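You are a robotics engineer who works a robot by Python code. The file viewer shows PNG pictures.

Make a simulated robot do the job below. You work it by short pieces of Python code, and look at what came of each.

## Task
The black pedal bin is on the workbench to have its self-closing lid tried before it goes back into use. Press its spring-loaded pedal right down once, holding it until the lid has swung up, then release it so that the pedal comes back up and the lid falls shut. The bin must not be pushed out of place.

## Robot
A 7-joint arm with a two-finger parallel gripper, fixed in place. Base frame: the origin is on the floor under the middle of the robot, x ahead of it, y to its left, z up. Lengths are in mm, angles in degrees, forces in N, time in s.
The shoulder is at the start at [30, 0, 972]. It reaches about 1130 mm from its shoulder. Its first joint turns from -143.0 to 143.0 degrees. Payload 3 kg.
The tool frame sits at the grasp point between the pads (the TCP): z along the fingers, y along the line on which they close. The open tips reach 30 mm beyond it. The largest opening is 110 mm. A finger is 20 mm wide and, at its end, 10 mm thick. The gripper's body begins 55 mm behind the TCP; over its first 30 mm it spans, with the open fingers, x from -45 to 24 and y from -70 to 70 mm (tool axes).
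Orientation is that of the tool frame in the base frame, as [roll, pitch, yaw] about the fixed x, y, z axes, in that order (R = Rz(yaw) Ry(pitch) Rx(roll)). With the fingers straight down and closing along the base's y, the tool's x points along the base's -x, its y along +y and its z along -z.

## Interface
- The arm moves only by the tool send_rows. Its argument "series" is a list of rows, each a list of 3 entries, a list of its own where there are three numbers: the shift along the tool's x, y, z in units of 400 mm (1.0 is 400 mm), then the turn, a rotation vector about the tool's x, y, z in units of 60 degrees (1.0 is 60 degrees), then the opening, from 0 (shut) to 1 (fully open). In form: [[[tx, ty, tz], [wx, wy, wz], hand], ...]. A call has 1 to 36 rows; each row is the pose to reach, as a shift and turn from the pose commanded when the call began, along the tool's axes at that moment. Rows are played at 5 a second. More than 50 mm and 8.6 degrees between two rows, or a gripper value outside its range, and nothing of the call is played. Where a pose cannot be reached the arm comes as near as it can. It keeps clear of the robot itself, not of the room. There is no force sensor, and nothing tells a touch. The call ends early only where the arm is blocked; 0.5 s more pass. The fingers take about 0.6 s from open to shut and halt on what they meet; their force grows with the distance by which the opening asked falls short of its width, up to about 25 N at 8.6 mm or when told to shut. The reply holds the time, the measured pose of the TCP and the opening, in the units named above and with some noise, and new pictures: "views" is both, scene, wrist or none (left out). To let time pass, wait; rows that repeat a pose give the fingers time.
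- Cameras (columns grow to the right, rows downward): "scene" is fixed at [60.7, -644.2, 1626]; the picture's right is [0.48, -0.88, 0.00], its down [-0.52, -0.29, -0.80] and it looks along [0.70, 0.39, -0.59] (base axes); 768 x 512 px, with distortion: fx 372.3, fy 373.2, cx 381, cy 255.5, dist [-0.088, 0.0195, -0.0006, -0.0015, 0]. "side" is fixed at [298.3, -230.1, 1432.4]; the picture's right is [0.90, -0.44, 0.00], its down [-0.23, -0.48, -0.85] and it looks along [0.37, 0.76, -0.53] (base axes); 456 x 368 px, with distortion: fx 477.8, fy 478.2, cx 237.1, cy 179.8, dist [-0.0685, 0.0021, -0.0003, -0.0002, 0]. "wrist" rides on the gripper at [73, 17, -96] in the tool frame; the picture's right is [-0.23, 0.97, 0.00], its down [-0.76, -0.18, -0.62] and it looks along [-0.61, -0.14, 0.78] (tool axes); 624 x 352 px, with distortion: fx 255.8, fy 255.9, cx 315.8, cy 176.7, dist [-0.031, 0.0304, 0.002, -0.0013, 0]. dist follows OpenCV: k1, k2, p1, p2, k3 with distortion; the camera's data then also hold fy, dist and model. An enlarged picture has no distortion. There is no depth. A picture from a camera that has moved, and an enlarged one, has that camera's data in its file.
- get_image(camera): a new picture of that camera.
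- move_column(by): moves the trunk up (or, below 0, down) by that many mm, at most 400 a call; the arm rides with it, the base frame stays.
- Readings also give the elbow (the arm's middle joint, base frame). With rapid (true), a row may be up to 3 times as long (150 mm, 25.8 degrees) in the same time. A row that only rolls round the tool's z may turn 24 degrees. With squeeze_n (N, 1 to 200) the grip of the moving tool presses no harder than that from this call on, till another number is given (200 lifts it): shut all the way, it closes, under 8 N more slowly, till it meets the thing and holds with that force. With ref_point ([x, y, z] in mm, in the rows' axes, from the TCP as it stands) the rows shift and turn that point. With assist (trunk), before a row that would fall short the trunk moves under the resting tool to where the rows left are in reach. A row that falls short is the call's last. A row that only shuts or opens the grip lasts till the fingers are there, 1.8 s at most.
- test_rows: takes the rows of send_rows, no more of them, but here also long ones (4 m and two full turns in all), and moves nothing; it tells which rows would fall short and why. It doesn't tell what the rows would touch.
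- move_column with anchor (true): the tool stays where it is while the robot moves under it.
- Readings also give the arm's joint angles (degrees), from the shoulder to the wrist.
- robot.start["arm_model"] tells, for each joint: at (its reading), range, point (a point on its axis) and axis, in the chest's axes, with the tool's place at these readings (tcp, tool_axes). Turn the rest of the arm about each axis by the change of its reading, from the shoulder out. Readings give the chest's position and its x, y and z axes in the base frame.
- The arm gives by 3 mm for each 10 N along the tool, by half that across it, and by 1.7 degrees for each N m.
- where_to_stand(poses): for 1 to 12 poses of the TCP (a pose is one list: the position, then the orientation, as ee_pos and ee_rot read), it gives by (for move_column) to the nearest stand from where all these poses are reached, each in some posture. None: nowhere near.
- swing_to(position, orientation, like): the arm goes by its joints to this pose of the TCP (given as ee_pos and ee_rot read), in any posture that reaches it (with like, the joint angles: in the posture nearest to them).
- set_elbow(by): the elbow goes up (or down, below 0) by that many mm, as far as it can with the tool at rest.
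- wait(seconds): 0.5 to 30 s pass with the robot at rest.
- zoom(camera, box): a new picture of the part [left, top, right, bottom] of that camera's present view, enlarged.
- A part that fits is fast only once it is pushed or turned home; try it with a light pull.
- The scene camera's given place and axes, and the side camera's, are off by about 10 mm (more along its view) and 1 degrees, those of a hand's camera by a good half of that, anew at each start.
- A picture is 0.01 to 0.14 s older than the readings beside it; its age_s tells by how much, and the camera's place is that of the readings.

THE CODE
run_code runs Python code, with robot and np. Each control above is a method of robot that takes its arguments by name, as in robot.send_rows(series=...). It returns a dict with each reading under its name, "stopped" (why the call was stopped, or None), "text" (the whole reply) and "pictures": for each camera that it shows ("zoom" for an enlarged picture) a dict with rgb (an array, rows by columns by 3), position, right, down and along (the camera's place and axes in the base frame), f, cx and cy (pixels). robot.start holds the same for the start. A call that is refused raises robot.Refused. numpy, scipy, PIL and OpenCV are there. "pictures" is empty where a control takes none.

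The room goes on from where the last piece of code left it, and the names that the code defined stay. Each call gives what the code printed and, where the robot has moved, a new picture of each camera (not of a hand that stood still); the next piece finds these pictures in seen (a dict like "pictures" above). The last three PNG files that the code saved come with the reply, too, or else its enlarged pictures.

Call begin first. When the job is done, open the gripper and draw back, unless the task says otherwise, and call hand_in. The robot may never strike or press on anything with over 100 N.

Request:
begin()

```text
The code runs in /workdir/runs/start0.
time_s: 0.0
ee_pos: [430.5, 334.2, 1152.6]
ee_rot: [-180.0, 0.0, 179.9]
opening: 110.0
joint angles: [-37.4, 7.9, -2.1, 19.7, 3.9, 25.8, 38.2]
elbow: [255.6, 196.1, 1488.3]
trunk travel left (down, up): [-350.0, 140.0]
chest position: [1.0, -0.1, 1054.8]
chest axes: [[1.0, -0.0004, -0.0004], [0.0004, 1.0, 0.0], [0.0004, 0.0, 1.0]]
at 0 s; pictures: scene, wrist, side
```

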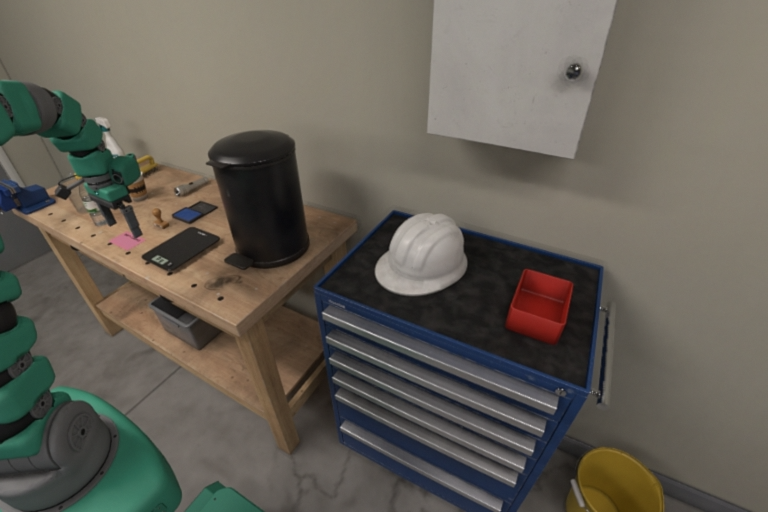

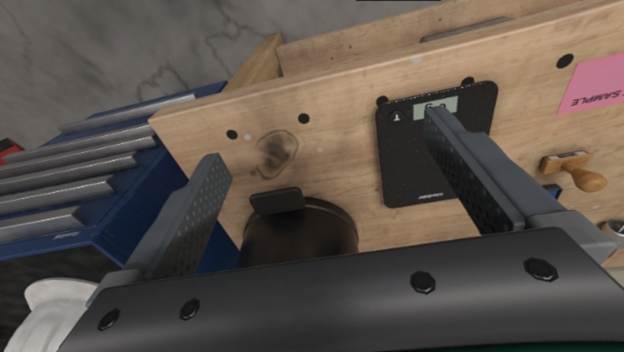

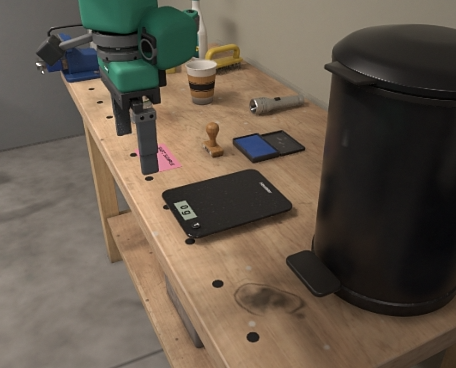

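```python
import numpy as np, cv2
from PIL import Image
print(robot.start.keys())
print(robot.start['arm_model'])
for k,v in robot.start['pictures'].items():
    print(k,{a:(b if a!='rgb' else b.shape) for a,b in v.items()})
z1=robot.zoom(camera='side',box=[270,220,380,310])
z2=robot.zoom(camera='scene',box=[190,120,330,290])
z3=robot.zoom(camera='wrist',box=[220,160,370,270])
for z in (z1,z2,z3):
    print({a:(b if a!='rgb' else b.shape) for a,b in z['pictures']['zoom'].items()})
```

```text
dict_keys(['stopped', 'text', 'time_s', 'ee_pos', 'ee_rot', 'opening', 'joint angles', 'elbow', 'trunk travel left (down, up)', 'chest position', 'chest axes', 'pictures', 'arm_model'])
{'at': [-37.37, 7.92, -2.06, 19.69, 3.86, 25.83, 38.22], 'range': [[-141.0, 141.0], [-24.0, 37.0], [-36.0, 36.0], [-17.0, 37.0], [-164.0, 164.0], [-39.0, 39.0], [-172.0, 172.0]], 'point': [[29.6, 0.0, -83.5], [53.0, 17.9, 142.0], [97.4, 55.1, 273.8], [257.2, 198.2, 432.9], [312.4, 241.6, 417.3], [429.9, 334.0, 294.2], [429.9, 334.0, 234.2]], 'axis': [[0.0004, 0.0, -1.0], [-1.8209, 2.3842, -0.0007], [1.4551, 1.1111, -0.805], [-2.5134, 3.1005, -0.2636], [0.7673, 0.6036, -0.2167], [-1.8549, 2.3578, -0.0006], [0.0002, -0.0001, -1.0]], 'slides': [False, False, False, False, False, False, False], 'tcp': [430.0, 334.0, 99.2], 'tool_axes': [[-1.0, 0.0005, -0.0002], [0.0005, 1.0, -0.0001], [0.0002, -0.0001, -1.0]]}
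scene {'position': array([  60.7, -644.2, 1626. ]), 'right': array([ 0.4839, -0.8751,  0.    ]), 'down': array([-0.5197, -0.2874, -0.8045]), 'along': array([ 0.7041,  0.3894, -0.5939]), 'f': 372.3, 'cx': 381.0, 'cy': 255.5, 'fy': 373.2, 'dist': array([-0.088 ,  0.0195, -0.0006, -0.0015,  0.    ]), 'model': 'radial', 'age_s': 0.111, 'rgb': (512, 768, 3)}
wrist {'position': array([ 357.7,  350.3, 1247.9]), 'right': array([2.293e-01, 9.733e-01, 3.000e-04]), 'down': array([ 0.7614, -0.1796,  0.623 ]), 'along': array([ 0.6064, -0.1427, -0.7823]), 'f': 255.8, 'cx': 315.8, 'cy': 176.7, 'fy': 255.9, 'dist': array([-0.031 ,  0.0304,  0.002 , -0.0013,  0.    ]), 'model': 'radial', 'age_s': 0.032, 'rgb': (352, 624, 3)}
side {'position': array([ 298.3, -230.1, 1432.4]), 'right': array([ 0.8975, -0.4411,  0.    ]), 'down': array([-0.2337, -0.4756, -0.848 ]), 'along': array([ 0.3741,  0.7611, -0.5299]), 'f': 477.8, 'cx': 237.1, 'cy': 179.8, 'fy': 478.2, 'dist': array([-0.0685,  0.0021, -0.0003, -0.0002,  0.    ]), 'model': 'radial', 'age_s': 0.089, 'rgb': (368, 456, 3)}
{'position': array([ 298.3, -230.1, 1432.4]), 'right': array([ 0.8975, -0.4411,  0.    ]), 'down': array([-0.2337, -0.4756, -0.848 ]), 'along': array([ 0.3741,  0.7611, -0.5299]), 'f': 1946.0, 'cx': -133.7, 'cy': -163.7, 'age_s': 0.089, 'rgb': (373, 456, 3)}
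{'position': array([  60.7, -644.2, 1626. ]), 'right': array([ 0.4839, -0.8751,  0.    ]), 'down': array([-0.5197, -0.2874, -0.8045]), 'along': array([ 0.7041,  0.3894, -0.5939]), 'f': 1090.5, 'cx': 747.3, 'cy': 408.5, 'age_s': 0.111, 'rgb': (512, 768, 3)}
{'position': array([ 357.7,  350.3, 1247.9]), 'right': array([2.293e-01, 9.733e-01, 3.000e-04]), 'down': array([ 0.7614, -0.1796,  0.623 ]), 'along': array([ 0.6064, -0.1427, -0.7823]), 'f': 812.0, 'cx': 378.0, 'cy': 53.3, 'age_s': 0.032, 'rgb': (350, 624, 3)}
at 0 s; pictures: 002_zoom.png, 003_zoom.png, 004_zoom.png
```

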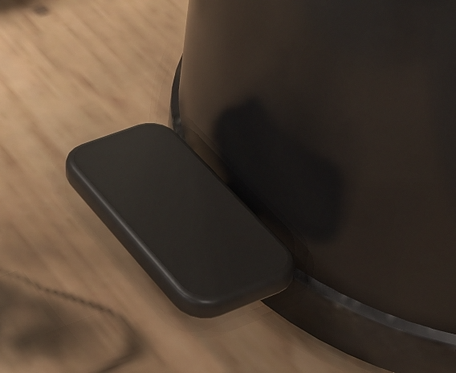

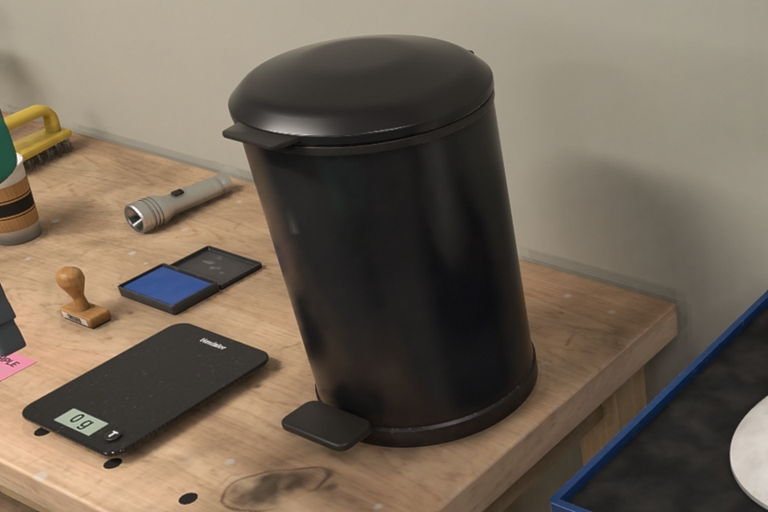

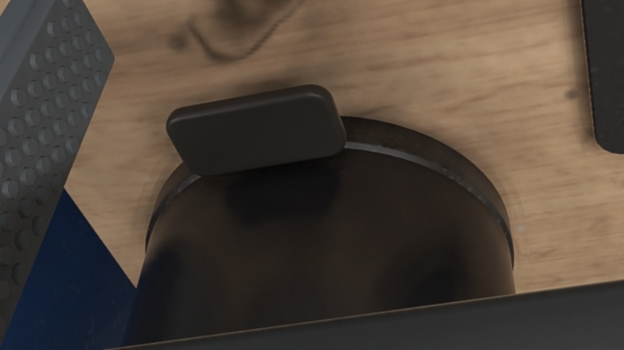

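```python
def ray(p,u,v):
    f=p['f']; fy=p.get('fy',f)
    if 'dist' in p and p['dist'] is not None:
        K=np.array([[f,0,p['cx']],[0,fy,p['cy']],[0,0,1]])
        x,y=cv2.undistortPoints(np.array([[[u,v]]],float),K,np.array(p['dist'],float))[0,0]
    else:
        x,y=(u-p['cx'])/f,(v-p['cy'])/fy
    d=np.array(p['along'])+x*np.array(p['right'])+y*np.array(p['down'])
    return np.array(p['position'],float),d/np.linalg.norm(d)
def tri(obs):
    A=np.zeros((3,3));b=np.zeros(3);rs=[ray(*o) for o in obs]
    for o,d in rs:
        M=np.eye(3)-np.outer(d,d);A+=M;b+=M@o
    X=np.linalg.solve(A,b)
    return X.round(1),[round(float(np.linalg.norm(np.cross(X-o,d))),1) for o,d in rs]
def onz(p,u,v,z):
    o,d=ray(p,u,v);return (o+d*(z-o[2])/d[2]).round(1)
def proj(p,X):
    X=np.array(X,float)-p['position']
    c=np.array([X@p['right'],X@p['down'],X@p['along']])
    K=np.array([[p['f'],0,p['cx']],[0,p.get('fy',p['f']),p['cy']],[0,0,1]])
    return cv2.projectPoints(c[None],np.zeros(3),np.zeros(3),K,np.array(p.get('dist',np.zeros(5)),float))[0][0,0].round(1)
S,C,W=[z['pictures']['zoom'] for z in (z1,z2,z3)]
P0=robot.start['pictures']
for n,s,c,w in [('FL',(60,150),(280,420),(328,82)),('BL',(165,119),(316,399),(348,150)),('BR',(302,268),(373,424),(190,180)),('FR',(200,311),(340,447),(163,110))]:
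    print(n,tri([(S,*s),(C,*c),(W,*w)]),tri([(S,*s),(W,*w)]))
print('hole1',tri([(P0['side'],253,337),(P0['wrist'],232,134),(P0['scene'],220,296)]))
print('hole2',tri([(P0['side'],218,284),(P0['wrist'],304,118),(P0['scene'],194,285)]))
print('tab L',tri([(P0['side'],325,66),(C,222,132)]))
print('tab R',tri([(P0['side'],357,85),(C,274,149)]))
```

```text
FL (array([632.4, 258.9, 915.6]), [8.0, 9.3, 3.2]) (array([624.1, 260.5, 921.5]), [0.4, 0.4])
BL (array([681.9, 256.9, 915.1]), [8.8, 8.6, 0.8]) (array([672.9, 258.4, 922.3]), [1.1, 1.1])
BR (array([676.9, 162.1, 919.9]), [7.4, 6.4, 1.9]) (array([670.6, 164.5, 925.5]), [2.4, 2.4])
FR (array([630.8, 164.3, 915.9]), [5.1, 6.6, 3.2]) (array([625.5, 166.2, 918.9]), [0.9, 0.9])
hole1 (array([527.5, 169.5, 878.8]), [6.5, 1.9, 8.2])
hole2 (array([527.7, 291.1, 874.2]), [7.4, 0.2, 7.6])
tab L (array([ 738. ,  352. , 1189.6]), [3.0, 3.0])
tab R (array([ 738.5,  275.4, 1185.9]), [1.5, 1.5])
at 0 s; pictures: none, as the robot has not moved
```

```python
from scipy.spatial.transform import Rotation as Rot
last={'r':robot.start}
def Rof(rpy): return Rot.from_euler('xyz',rpy,degrees=True)
cmd={'p':np.array(robot.start['ee_pos'],float),'R':Rof(robot.start['ee_rot']),'g':1.0}
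def tilt(a,yaw=0):
    a=np.radians(a)
    z=np.array([np.sin(a),0,-np.cos(a)]);y=np.array([0,1,0.]);x=np.cross(y,z)
    return Rot.from_euler('z',yaw,degrees=True)*Rot.from_matrix(np.c_[x,y,z])
def mkrows(p,R,g,step,astep):
    p0,R0=cmd['p'],cmd['R']
    dp=R0.inv().apply(np.array(p,float)-p0); dw=(R0.inv()*R).as_rotvec(degrees=True)
    n=int(max(1,np.ceil(np.linalg.norm(dp)/step),np.ceil(np.linalg.norm(dw)/astep)))
    return [[list(dp*(i/n)/400),list(dw*(i/n)/60),g] for i in range(1,n+1)]
def go(p,R=None,g=None,step=20,astep=4,hold=0,views='none',test=False):
    R=cmd['R'] if R is None else R; g=cmd['g'] if g is None else g
    rows=mkrows(p,R,g,step,astep); rows+=[rows[-1]]*hold
    if test:
        print(robot.test_rows(series=rows)['text']);return
    r=robot.send_rows(series=rows,views=views)
    cmd.update(p=np.array(p,float),R=R,g=g);last['r']=r
    print('t',r['time_s'],'pos',r['ee_pos'],'err',(np.array(r['ee_pos'])-p).round(1),'rot',r['ee_rot'],'open',r['opening'],'stopped',r['stopped'],'q',r['joint angles'],'elbow',r['elbow'])
    return r
go([490,212,1060],tilt(0),test=True)
go([500,212,1060],tilt(30),test=True)
go([625,212,930],tilt(30),test=True)
go([625,212,930],tilt(20),test=True)
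```

```text
every row is in reach
every row is in reach
every row is in reach
every row is in reach
at 0 s; pictures: scene, wrist, side
```

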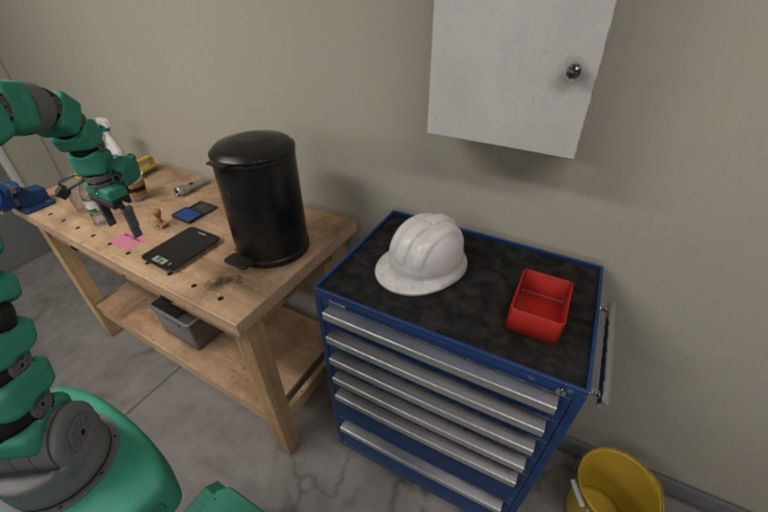

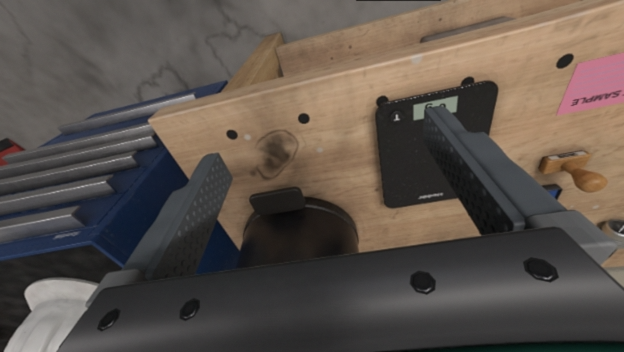

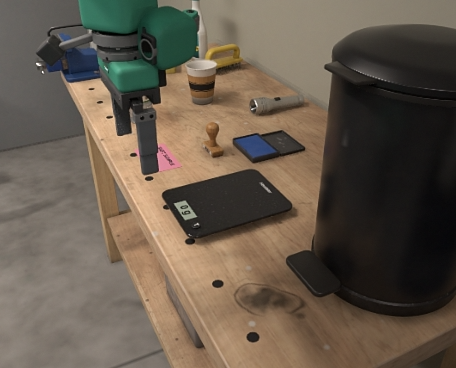

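```python
r=go([490,212,1060],tilt(30),views='both')
P1=r['pictures']
print(P1.keys())
print(proj(P1['wrist'],[648,212,920]))
```

```text
t 2.9 pos [492.2, 211.5, 1060.8] err [ 2.2 -0.5  0.8] rot [179.9, 29.9, -179.7] open 110.0 stopped None q [-29.5, 4.5, -9.0, 31.6, -0.1, 5.0, 37.5] elbow [219.9, 177.1, 1447.0]
dict_keys(['scene', 'wrist'])
[326.9 115.9]
at 3 s; pictures: scene, wrist, side
```

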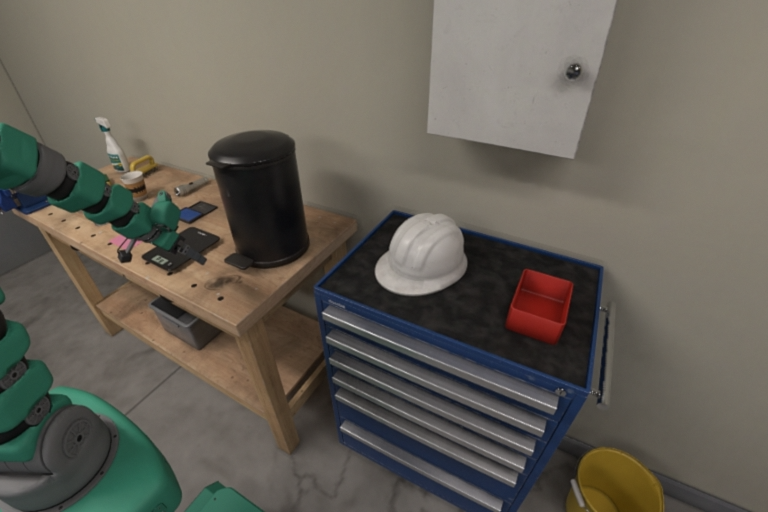

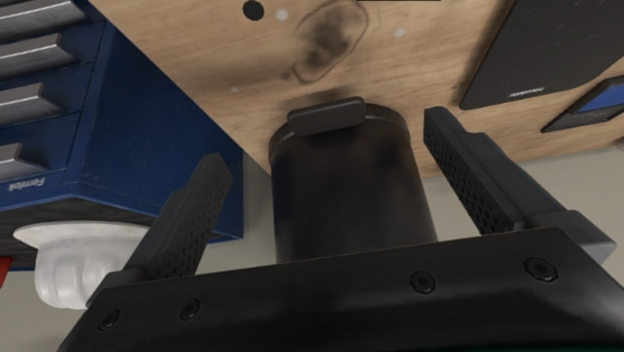

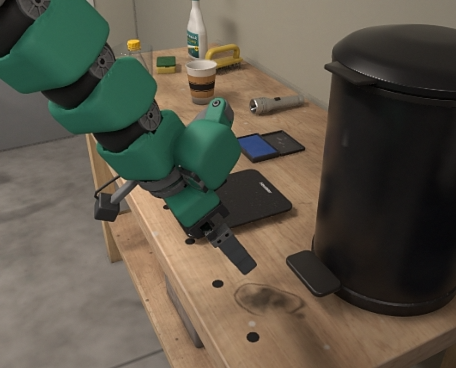

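```python
W1=robot.zoom(camera='wrist',box=[255,70,425,166])['pictures']['zoom']
def ony(p,u,v,y):
    o,d=ray(p,u,v);return (o+d*(y-o[1])/d[1]).round(1)
sd=P0['side']
for uv in [(240,150),(232,105),(222,99),(215,187)]:
    for y in (160,212):
        X=ony(sd,*uv,y); print(uv,y,X,cmd['R'].inv().apply(X-cmd['p']).round(0))
print('tip',ony(sd,249,270,152), cmd['p']+cmd['R'].apply([0,-60,30]), proj(sd,cmd['p']+cmd['R'].apply([0,-60,30])))
r=go([545,212,975],tilt(30),views='both',hold=2)
P2=r['pictures']
W2=robot.zoom(camera='wrist',box=[220,70,440,194])['pictures']['zoom']
```

```text
(240, 150) 160 [ 493.4  160.  1196.3] [ -71.  -52. -116.]
(240, 150) 212 [ 519.4  212.  1164.8] [-78.   0. -76.]
(232, 105) 160 [ 484.5  160.  1248.1] [ -89.  -52. -166.]
(232, 105) 212 [ 509.3  212.  1223.5] [ -98.    0. -132.]
(222, 99) 160 [ 474.   160.  1256.2] [ -84.  -52. -178.]
(222, 99) 212 [ 497.4  212.  1232.8] [ -93.    0. -146.]
(215, 187) 160 [ 464.1  160.  1159. ] [-27. -52. -99.]
(215, 187) 212 [ 486.2  212.  1122.6] [-28.   0. -56.]
tip [ 502.2  152.  1032.8] [ 505.          152.         1034.01923789] [251.1 268.6]
t 4.6 pos [546.0, 212.2, 974.6] err [ 1.   0.2 -0.4] rot [179.9, 29.8, -179.7] open 110.0 stopped None q [-24.5, 9.3, -10.2, 30.3, 0.5, 1.6, 37.6] elbow [298.3, 199.1, 1382.3]
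at 5 s; pictures: scene, wrist, side, 012_zoom.png, 014_zoom.png
```

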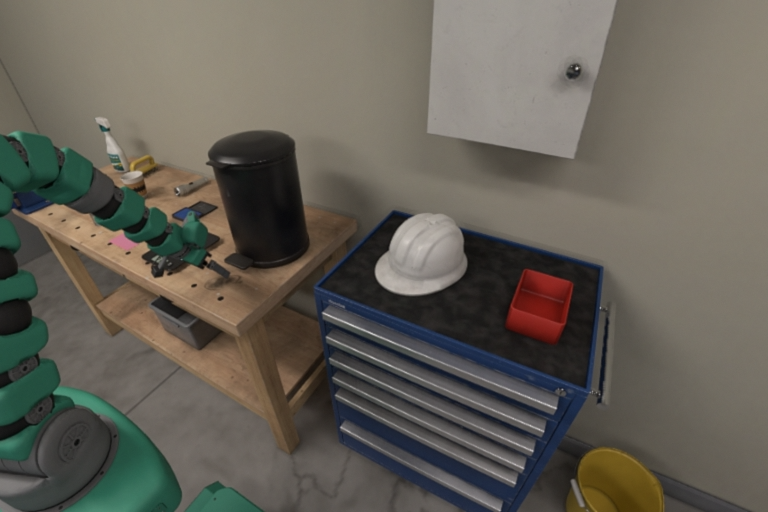

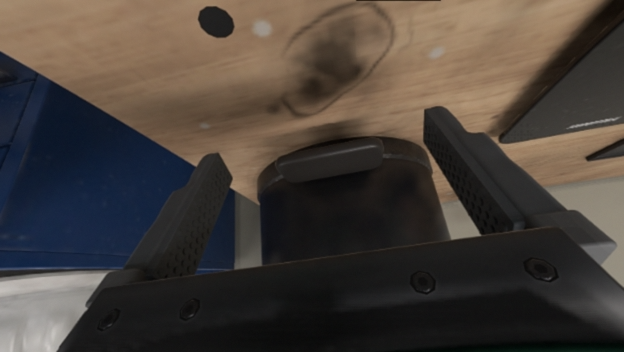

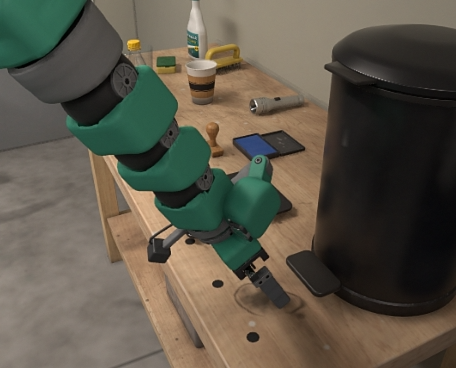

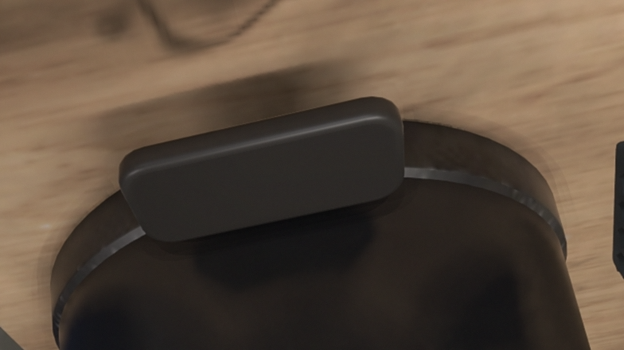

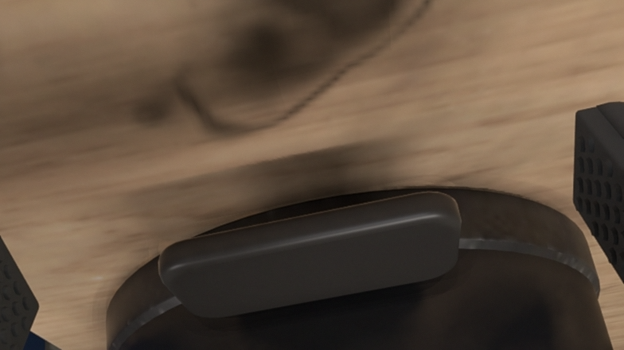

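```python
print('hole1',tri([(P0['wrist'],232,134),(P1['wrist'],253.5,10.5),(P2['wrist'],216,22)]),tri([(P0['side'],253,337),(P2['wrist'],216,22)]))
print('speck',tri([(P0['wrist'],248,137),(P1['wrist'],282,15),(P2['wrist'],262,28)]))
print('FR',tri([(W,170,121),(W1,128,178),(W2,168,269)]))
print('FL',tri([(W,325,94),(W1,392,117),(W2,447,214)]))
print('BR',tri([(W,192,179),(W1,152,245),(W2,195,321)]))
print('BL',tri([(W,345,152),(W1,402,196),(W2,455,274)]))
def plane(p,a,b):
    o,d1=ray(p,*a);_,d2=ray(p,*b);n=np.cross(d1,d2);n/=np.linalg.norm(n);return n,n@o
def line_at_y(obs,y):
    pl=[plane(*o) for o in obs]
    A=np.array([[n[0],n[2]] for n,_ in pl]);b=np.array([c-n[1]*y for n,c in pl])
    s=np.linalg.lstsq(A,b,rcond=None)[0];return s.round(1),(A@s-b).round(1)
fr=[(W,(180,119),(312,96)),(W1,(140,175),(370,120)),(W2,(180,266),(420,217))]
bk=[(W,(205,176),(330,156)),(W1,(180,241),(375,202)),(W2,(220,317),(420,281))]
for y in (175,212,250):
    print(y,line_at_y(fr,y),line_at_y(bk,y), 'with side',line_at_y(fr+[(S,(72,168),(185,293))],y),line_at_y(bk+[(S,(175,132),(285,250))],y))
# bin base ring
for p,pts in [(W1,[(405,120),(480,135),(530,165),(120,190),(70,230)]),(W2,[(400,186),(470,188),(550,215),(250,215),(150,260)])]:
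    print([tuple(onz(p,*uv,880)[:2]) for uv in pts])
```

```text
hole1 (array([525.6, 170. , 879.4]), [0.6, 0.2, 0.6]) (array([522. , 170.5, 881.9]), [1.8, 1.8])
speck (array([538.1, 192.5, 876.9]), [0.4, 0.3, 0.4])
FR (array([628.8, 169.3, 924.9]), [1.0, 0.9, 0.3])
FL (array([631.5, 256.1, 922.4]), [1.1, 0.1, 1.0])
BR (array([673.8, 164.6, 925. ]), [0.4, 0.5, 0.8])
BL (array([670.6, 257.9, 927.2]), [0.3, 0.4, 0.6])
175 (array([627.6, 925.6]), array([ 0.3, -0.7,  0.4])) (array([672. , 926.3]), array([ 0. , -0.1,  0.1])) with side (array([622. , 929.2]), array([-1.7, -1.1,  1.2, -1.7])) (array([666.8, 929.2]), array([-1.7, -0.4,  0.8, -1.4]))
212 (array([628.6, 924.4]), array([ 0.1, -0.3,  0.2])) (array([672.5, 926.2]), array([ 0.1, -0.1,  0.1])) with side (array([621.9, 928.8]), array([-2.2, -0.8,  1.1, -2. ])) (array([667.2, 929.2]), array([-1.7, -0.5,  0.8, -1.4]))
250 (array([629.6, 923.2]), array([-0.,  0., -0.])) (array([673. , 926.1]), array([ 0.1, -0.2,  0.1])) with side (array([621.7, 928.4]), array([-2.8, -0.5,  1. , -2.4])) (array([667.6, 929.1]), array([-1.7, -0.5,  0.9, -1.4]))
[(np.float64(692.8), np.float64(267.6)), (np.float64(713.6), np.float64(298.2)), (np.float64(743.9), np.float64(321.7)), (np.float64(698.3), np.float64(148.3)), (np.float64(719.5), np.float64(118.7))]
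[(np.float64(685.6), np.float64(247.5)), (np.float64(698.4), np.float64(275.4)), (np.float64(737.7), np.float64(313.0)), (np.float64(684.8), np.float64(187.2)), (np.float64(706.3), np.float64(137.1))]
at 5 s; pictures: none, as the robot has not moved
```

```python
r=go([545,212,985],tilt(35),g=0.0,hold=4)
r=go([632,212,976],step=12,hold=2,views='both')
P3=r['pictures']
S3=robot.zoom(camera='side',box=[250,190,390,310])['pictures']['zoom']
C3=robot.zoom(camera='scene',box=[170,120,330,290])['pictures']['zoom']
```

```text
t 5.9 pos [545.6, 212.6, 984.3] err [ 0.6  0.6 -0.7] rot [179.9, 34.8, 180.0] open 0.0 stopped None q [-25.7, 8.7, -13.0, 31.4, 3.1, -0.4, 40.3] elbow [276.7, 217.5, 1377.1]
t 8.0 pos [631.4, 211.7, 976.3] err [-0.6 -0.3  0.3] rot [-179.9, 34.8, 180.0] open 0.0 stopped None q [-16.6, 11.9, -12.8, 26.5, 0.7, 2.2, 36.9] elbow [344.1, 196.4, 1355.8]
at 8 s; pictures: scene, wrist, side, 018_zoom.png, 019_zoom.png
```

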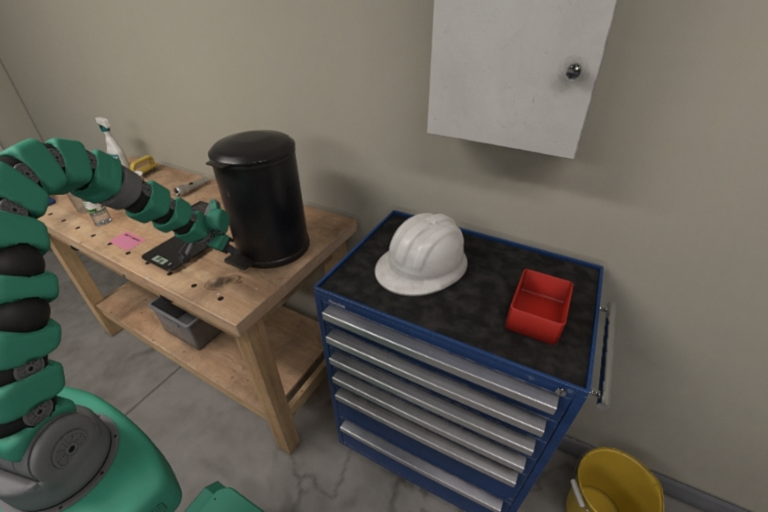

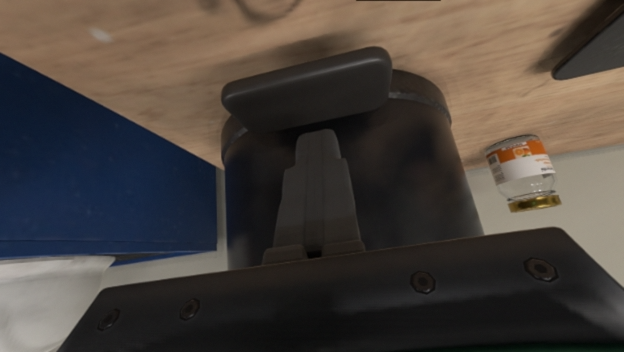

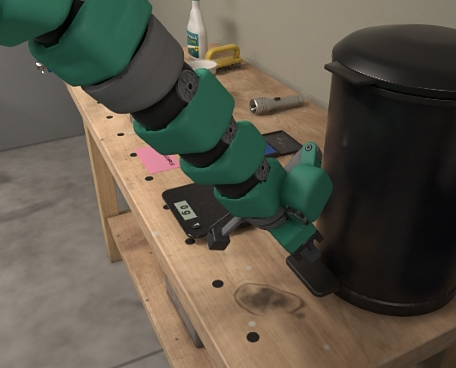

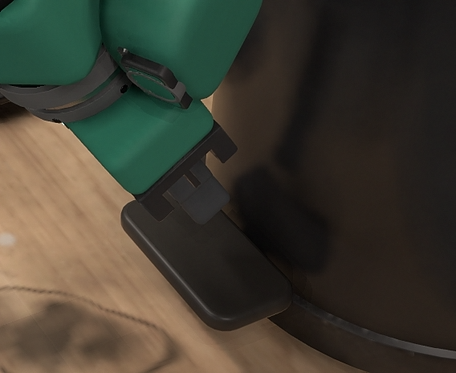

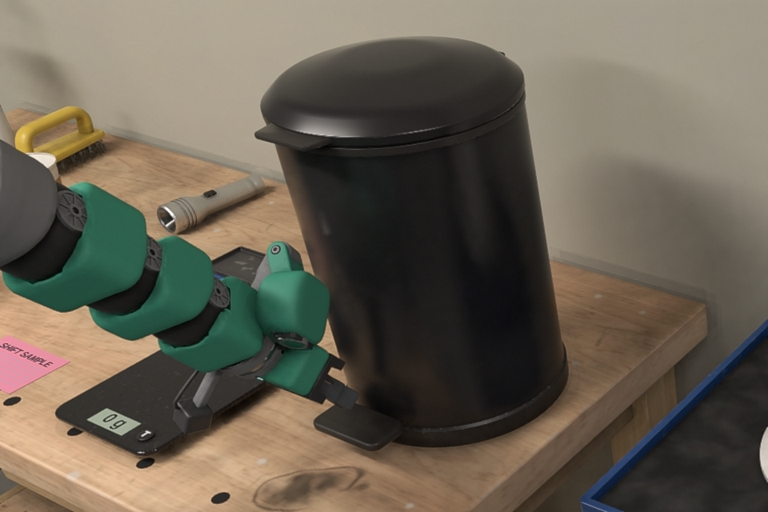

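```python
w=P3['wrist']
fr2=fr+[(w,(235,95),(370,59))]; bk2=bk+[(w,(270,130),(360,113))]
for y in (190,212,235): print(line_at_y(fr2,y),line_at_y(bk2,y))
pp=np.array(last['r']['ee_pos']);RR=Rof(last['r']['ee_rot'])
for t in ([10,0,30],[7,0,30],[10,10,30],[10,-10,30],[-10,0,30]):
    X=pp+RR.apply(t);print(t,X.round(1),proj(w,X),proj(S3,X))
print(onz(w,226,97,925),onz(w,390,57,925),onz(w,248,132,925),onz(w,386,105,925))
W3=robot.zoom(camera='wrist',box=[200,30,460,176])['pictures']['zoom']
```

```text
(array([628. , 925.1]), array([ 0.2, -0.5,  0.3, -0. ])) (array([672.3, 926.2]), array([ 0. , -0.2, -0. ,  0.2]))
(array([628.5, 924.4]), array([ 0. , -0.4,  0.1,  0.3])) (array([672.5, 926.3]), array([ 0.1, -0.1,  0.1, -0.1]))
(array([628.9, 923.7]), array([-0.2, -0.3, -0.1,  0.6])) (array([672.7, 926.4]), array([ 0.1, -0. ,  0.3, -0.4]))
[10, 0, 30] [640.3 211.6 946. ] [313.1 124.1] [198.1 217.1]
[7, 0, 30] [642.8 211.6 947.7] [314.3 129. ] [202.6 212.9]
[10, 10, 30] [640.3 221.6 945.9] [331.3 120.3] [186.9 204.9]
[10, -10, 30] [640.3 201.6 946. ] [295.1 127.9] [209.6 229.4]
[-10, 0, 30] [656.7 211.6 957.4] [321.  154.4] [228.  189.6]
[628.7 167.9 925. ] [627.9 256.1 925. ] [669.8 161.7 925. ] [672.9 257.3 925. ]
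at 8 s; pictures: 021_zoom.png
```

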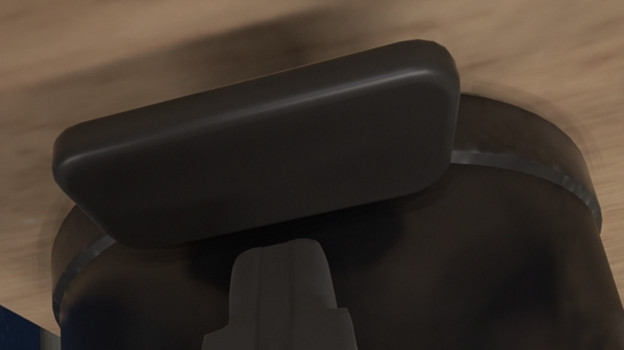

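```python
r=go([633,211,958],step=6)
r=go([633,211,945],step=2.5,hold=2,views='both')
P4=r['pictures']
S4=robot.zoom(camera='side',box=[250,190,390,310])['pictures']['zoom']
C4=robot.zoom(camera='scene',box=[170,60,350,290])['pictures']['zoom']
```

```text
t 9.3 pos [633.5, 212.1, 957.0] err [ 0.5  1.1 -1. ] rot [179.8, 34.9, -179.9] open 0.0 stopped None q [-16.1, 12.6, -13.7, 26.6, 1.5, 1.4, 37.8] elbow [351.9, 202.8, 1343.3]
t 10.9 pos [632.3, 212.6, 950.9] err [-0.7  1.6  5.9] rot [180.0, 35.4, 179.9] open 0.0 stopped None q [-15.8, 12.8, -14.4, 26.6, 2.1, 1.0, 38.4] elbow [352.8, 205.2, 1338.2]
at 11 s; pictures: scene, wrist, side, 024_zoom.png, 025_zoom.png
```

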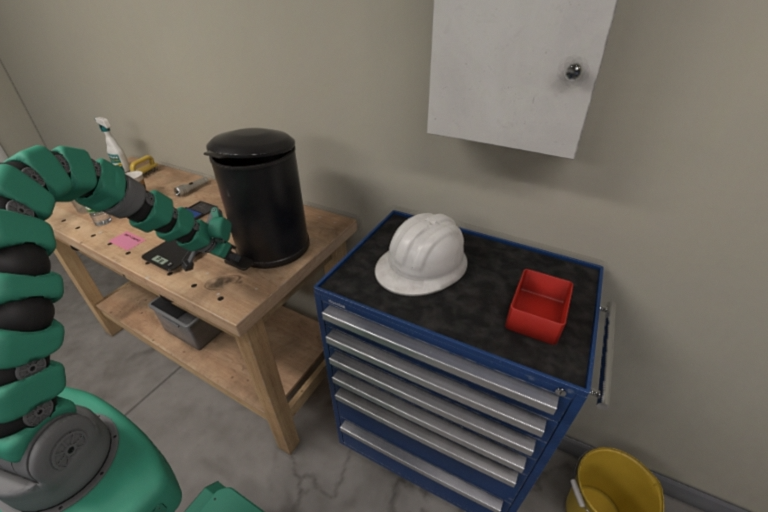

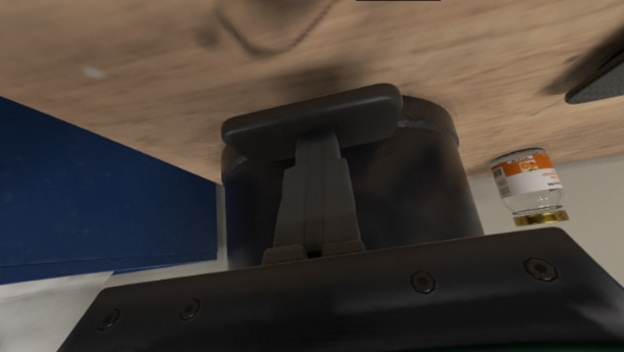

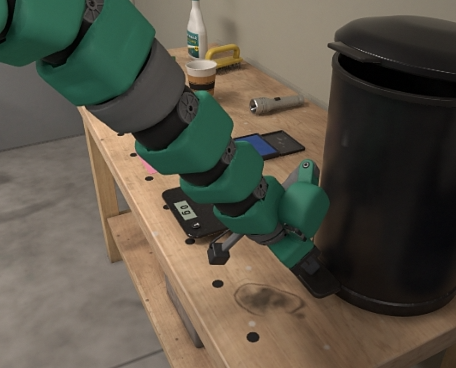

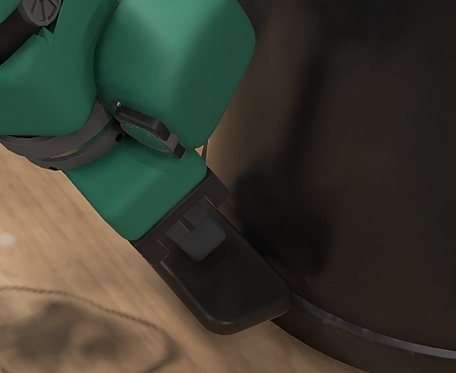

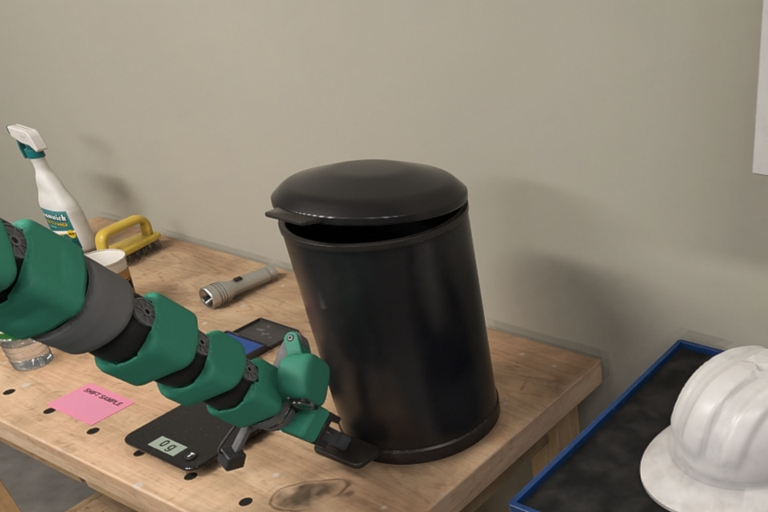

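```python
r=go([633,211,935],step=2,hold=2,views='both')
P5=r['pictures']
S5=robot.zoom(camera='side',box=[250,210,456,340])['pictures']['zoom']
C5=robot.zoom(camera='scene',box=[170,60,350,290])['pictures']['zoom']
```

```text
t 12.4 pos [634.2, 210.6, 942.2] err [ 1.2 -0.4  7.2] rot [179.9, 35.3, 179.7] open 0.0 stopped None q [-15.6, 13.2, -14.8, 26.7, 2.5, 0.6, 38.7] elbow [355.5, 205.8, 1328.6]
at 12 s; pictures: scene, wrist, side, 028_zoom.png, 029_zoom.png
```

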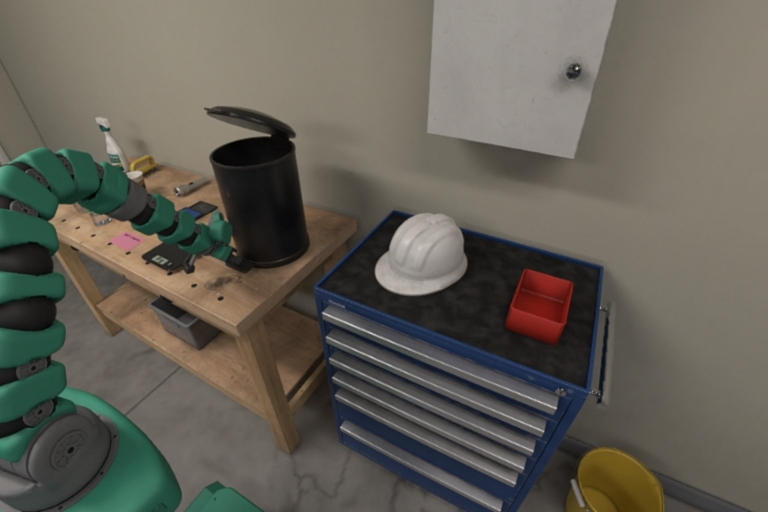

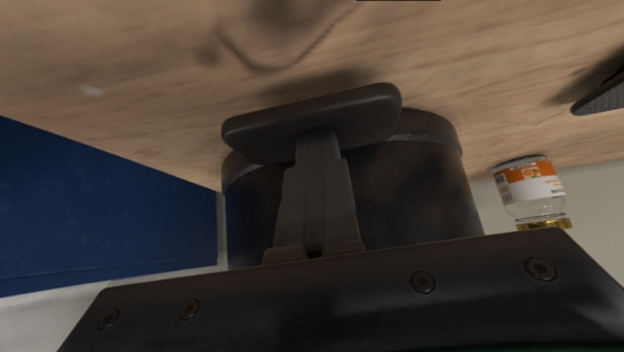

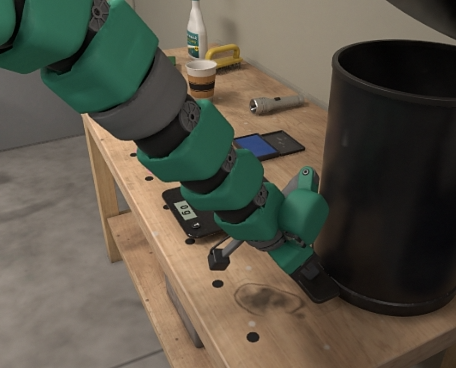

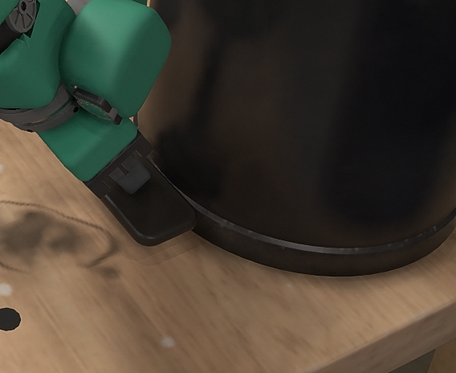

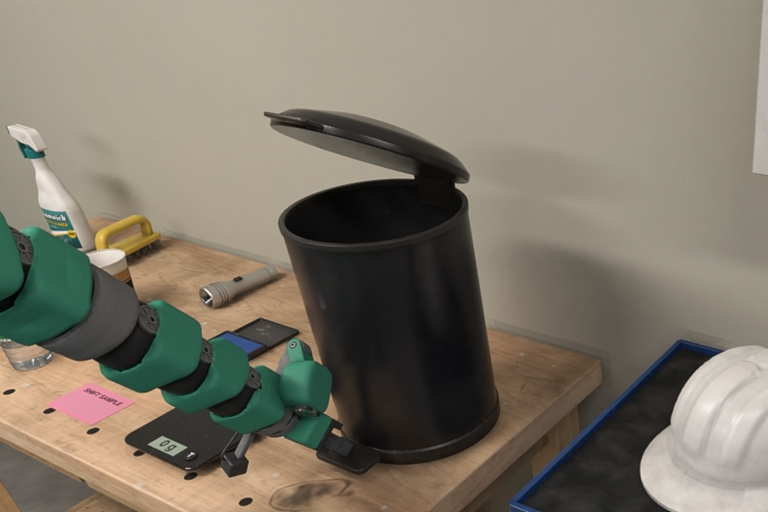

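```python
r=go([632.5,211,925],step=2,hold=2,views='both')
P6=r['pictures']
S6=robot.zoom(camera='side',box=[250,210,456,340])['pictures']['zoom']
C6=robot.zoom(camera='scene',box=[170,60,350,290])['pictures']['zoom']
```

```text
t 14.1 pos [633.4, 212.0, 930.3] err [0.9 1.  5.3] rot [180.0, 35.4, -180.0] open 0.0 stopped None q [-15.2, 13.6, -15.6, 26.7, 3.2, 0.1, 39.3] elbow [356.6, 212.6, 1314.0]
at 14 s; pictures: scene, wrist, side, 032_zoom.png, 033_zoom.png
```

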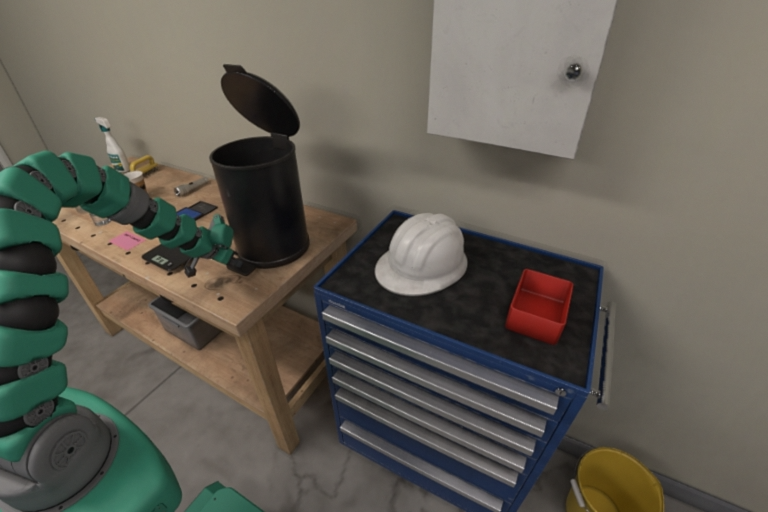

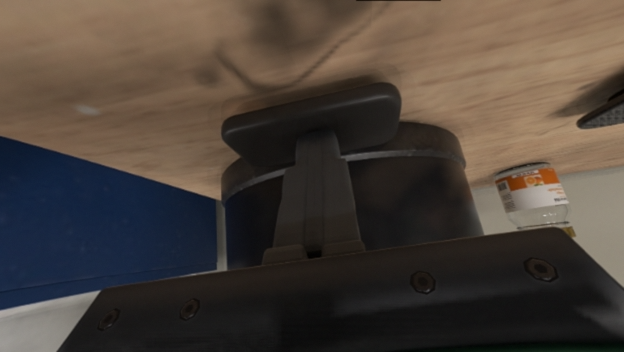

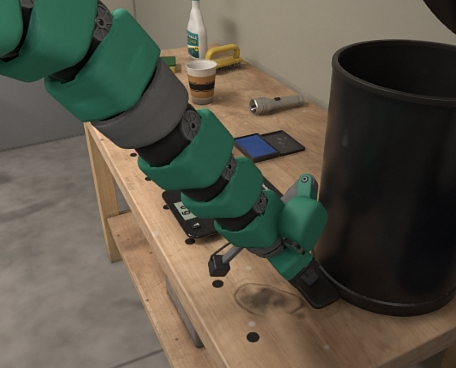

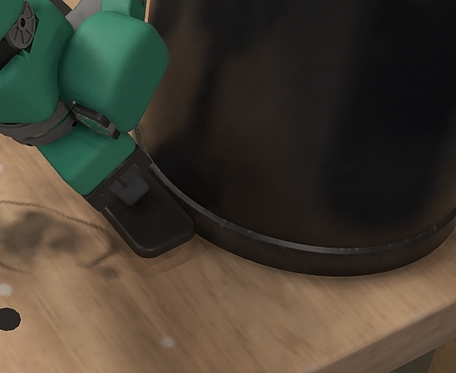

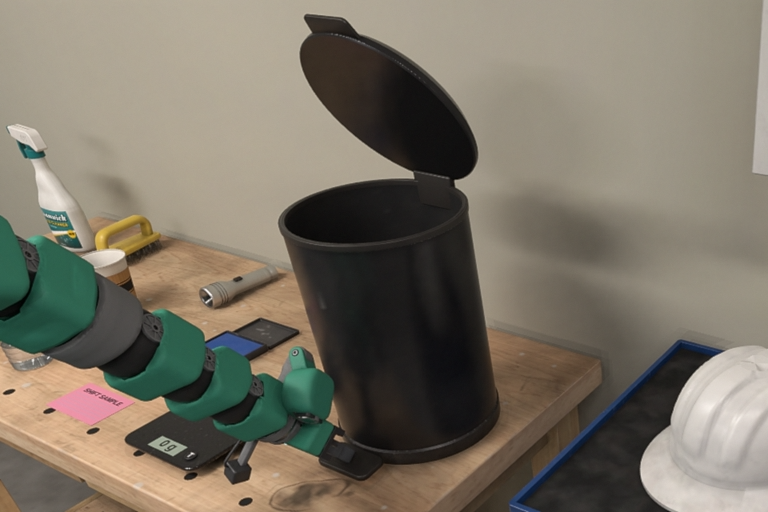

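```python
r=go([632,211,920],step=1.7,hold=2,views='both')
P7=r['pictures']
S7=robot.zoom(camera='side',box=[250,210,456,340])['pictures']['zoom']
C7=robot.zoom(camera='scene',box=[170,30,350,290])['pictures']['zoom']
```

```text
t 15.2 pos [633.5, 213.2, 925.1] err [1.5 2.2 5.1] rot [-180.0, 35.4, 180.0] open 0.0 stopped None q [-15.0, 13.7, -15.7, 26.7, 3.3, 0.0, 39.3] elbow [360.0, 212.9, 1314.6]
at 15 s; pictures: scene, wrist, side, 036_zoom.png, 037_zoom.png
```

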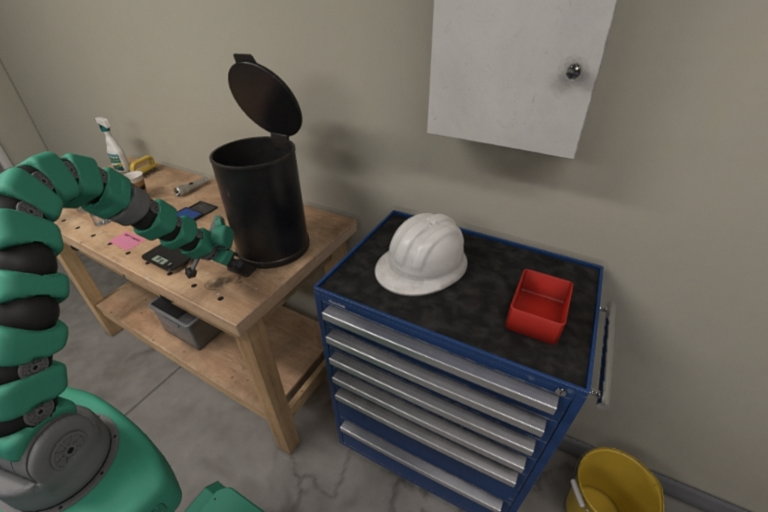

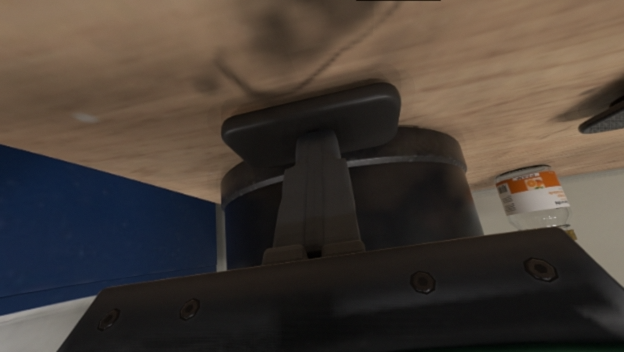

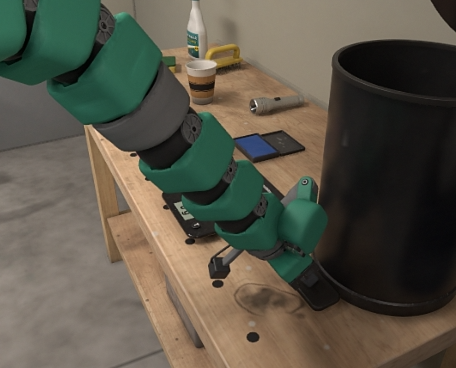

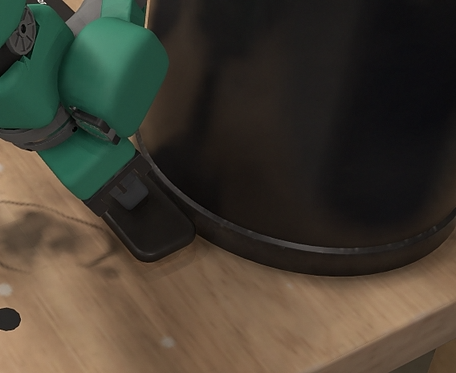

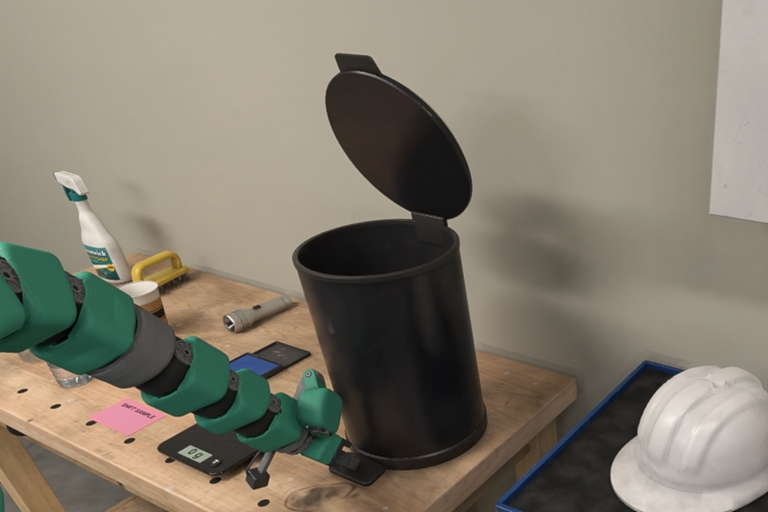

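```python
r=go([631.5,211,916],step=1.4,hold=2,views='both')
P8=r['pictures']
S8=robot.zoom(camera='side',box=[250,210,456,340])['pictures']['zoom']
C8=robot.zoom(camera='scene',box=[170,30,350,290])['pictures']['zoom']
```

```text
t 16.3 pos [633.2, 213.2, 924.9] err [1.7 2.2 8.9] rot [179.8, 35.9, 179.9] open 0.0 stopped None q [-15.0, 13.7, -16.2, 26.8, 3.7, -0.3, 39.8] elbow [356.9, 215.5, 1309.5]
at 16 s; pictures: scene, wrist, side, 040_zoom.png, 041_zoom.png
```

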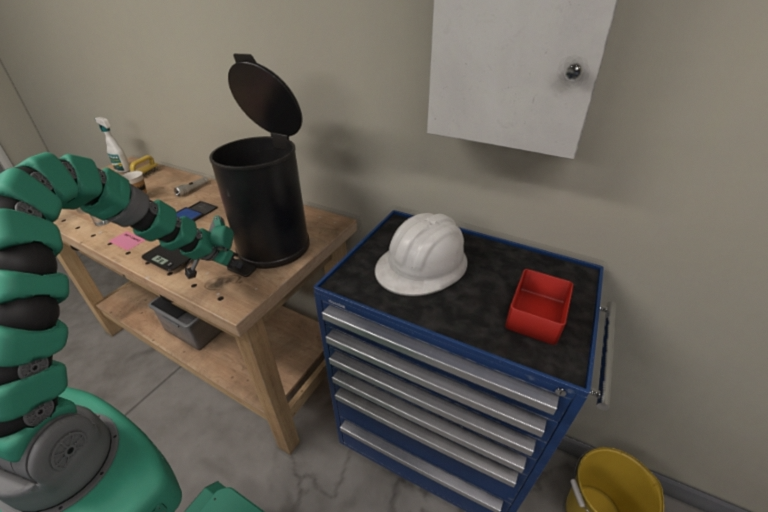

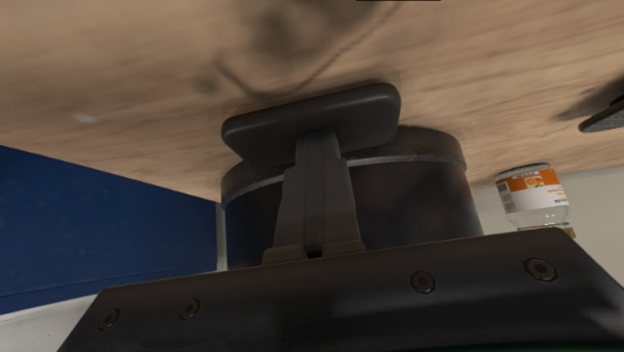

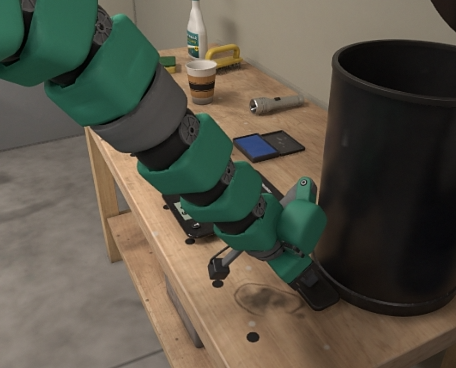

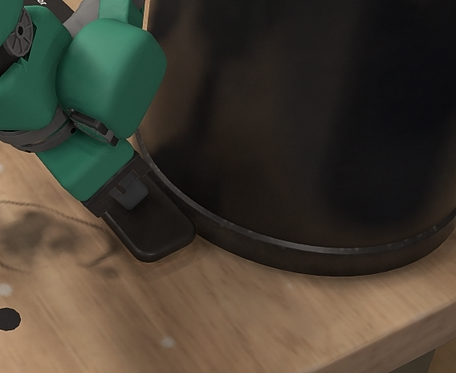

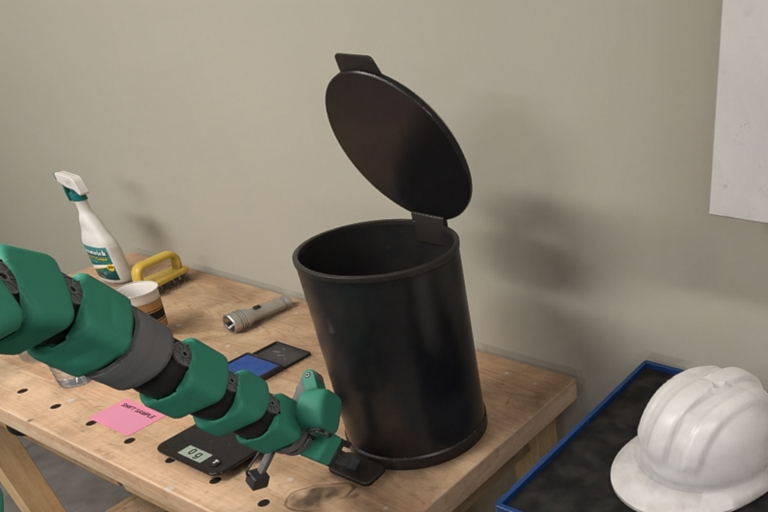

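```python
r=robot.wait(seconds=1.5); print(r['ee_pos'])
r=go([632,211,976],step=6,hold=3)
r=robot.wait(seconds=2)
S9=robot.zoom(camera='side',box=[250,210,456,340])['pictures']['zoom']
C9=robot.zoom(camera='scene',box=[170,30,350,290])['pictures']['zoom']
```

```text
[633.2, 213.2, 924.9]
t 20.7 pos [632.5, 210.6, 976.5] err [ 0.5 -0.4  0.5] rot [179.9, 34.9, 180.0] open 0.0 stopped None q [-16.6, 11.9, -12.9, 26.5, 1.3, 2.1, 36.4] elbow [344.9, 196.3, 1353.8]
at 23 s; pictures: scene, wrist, side, 046_zoom.png, 047_zoom.png
```

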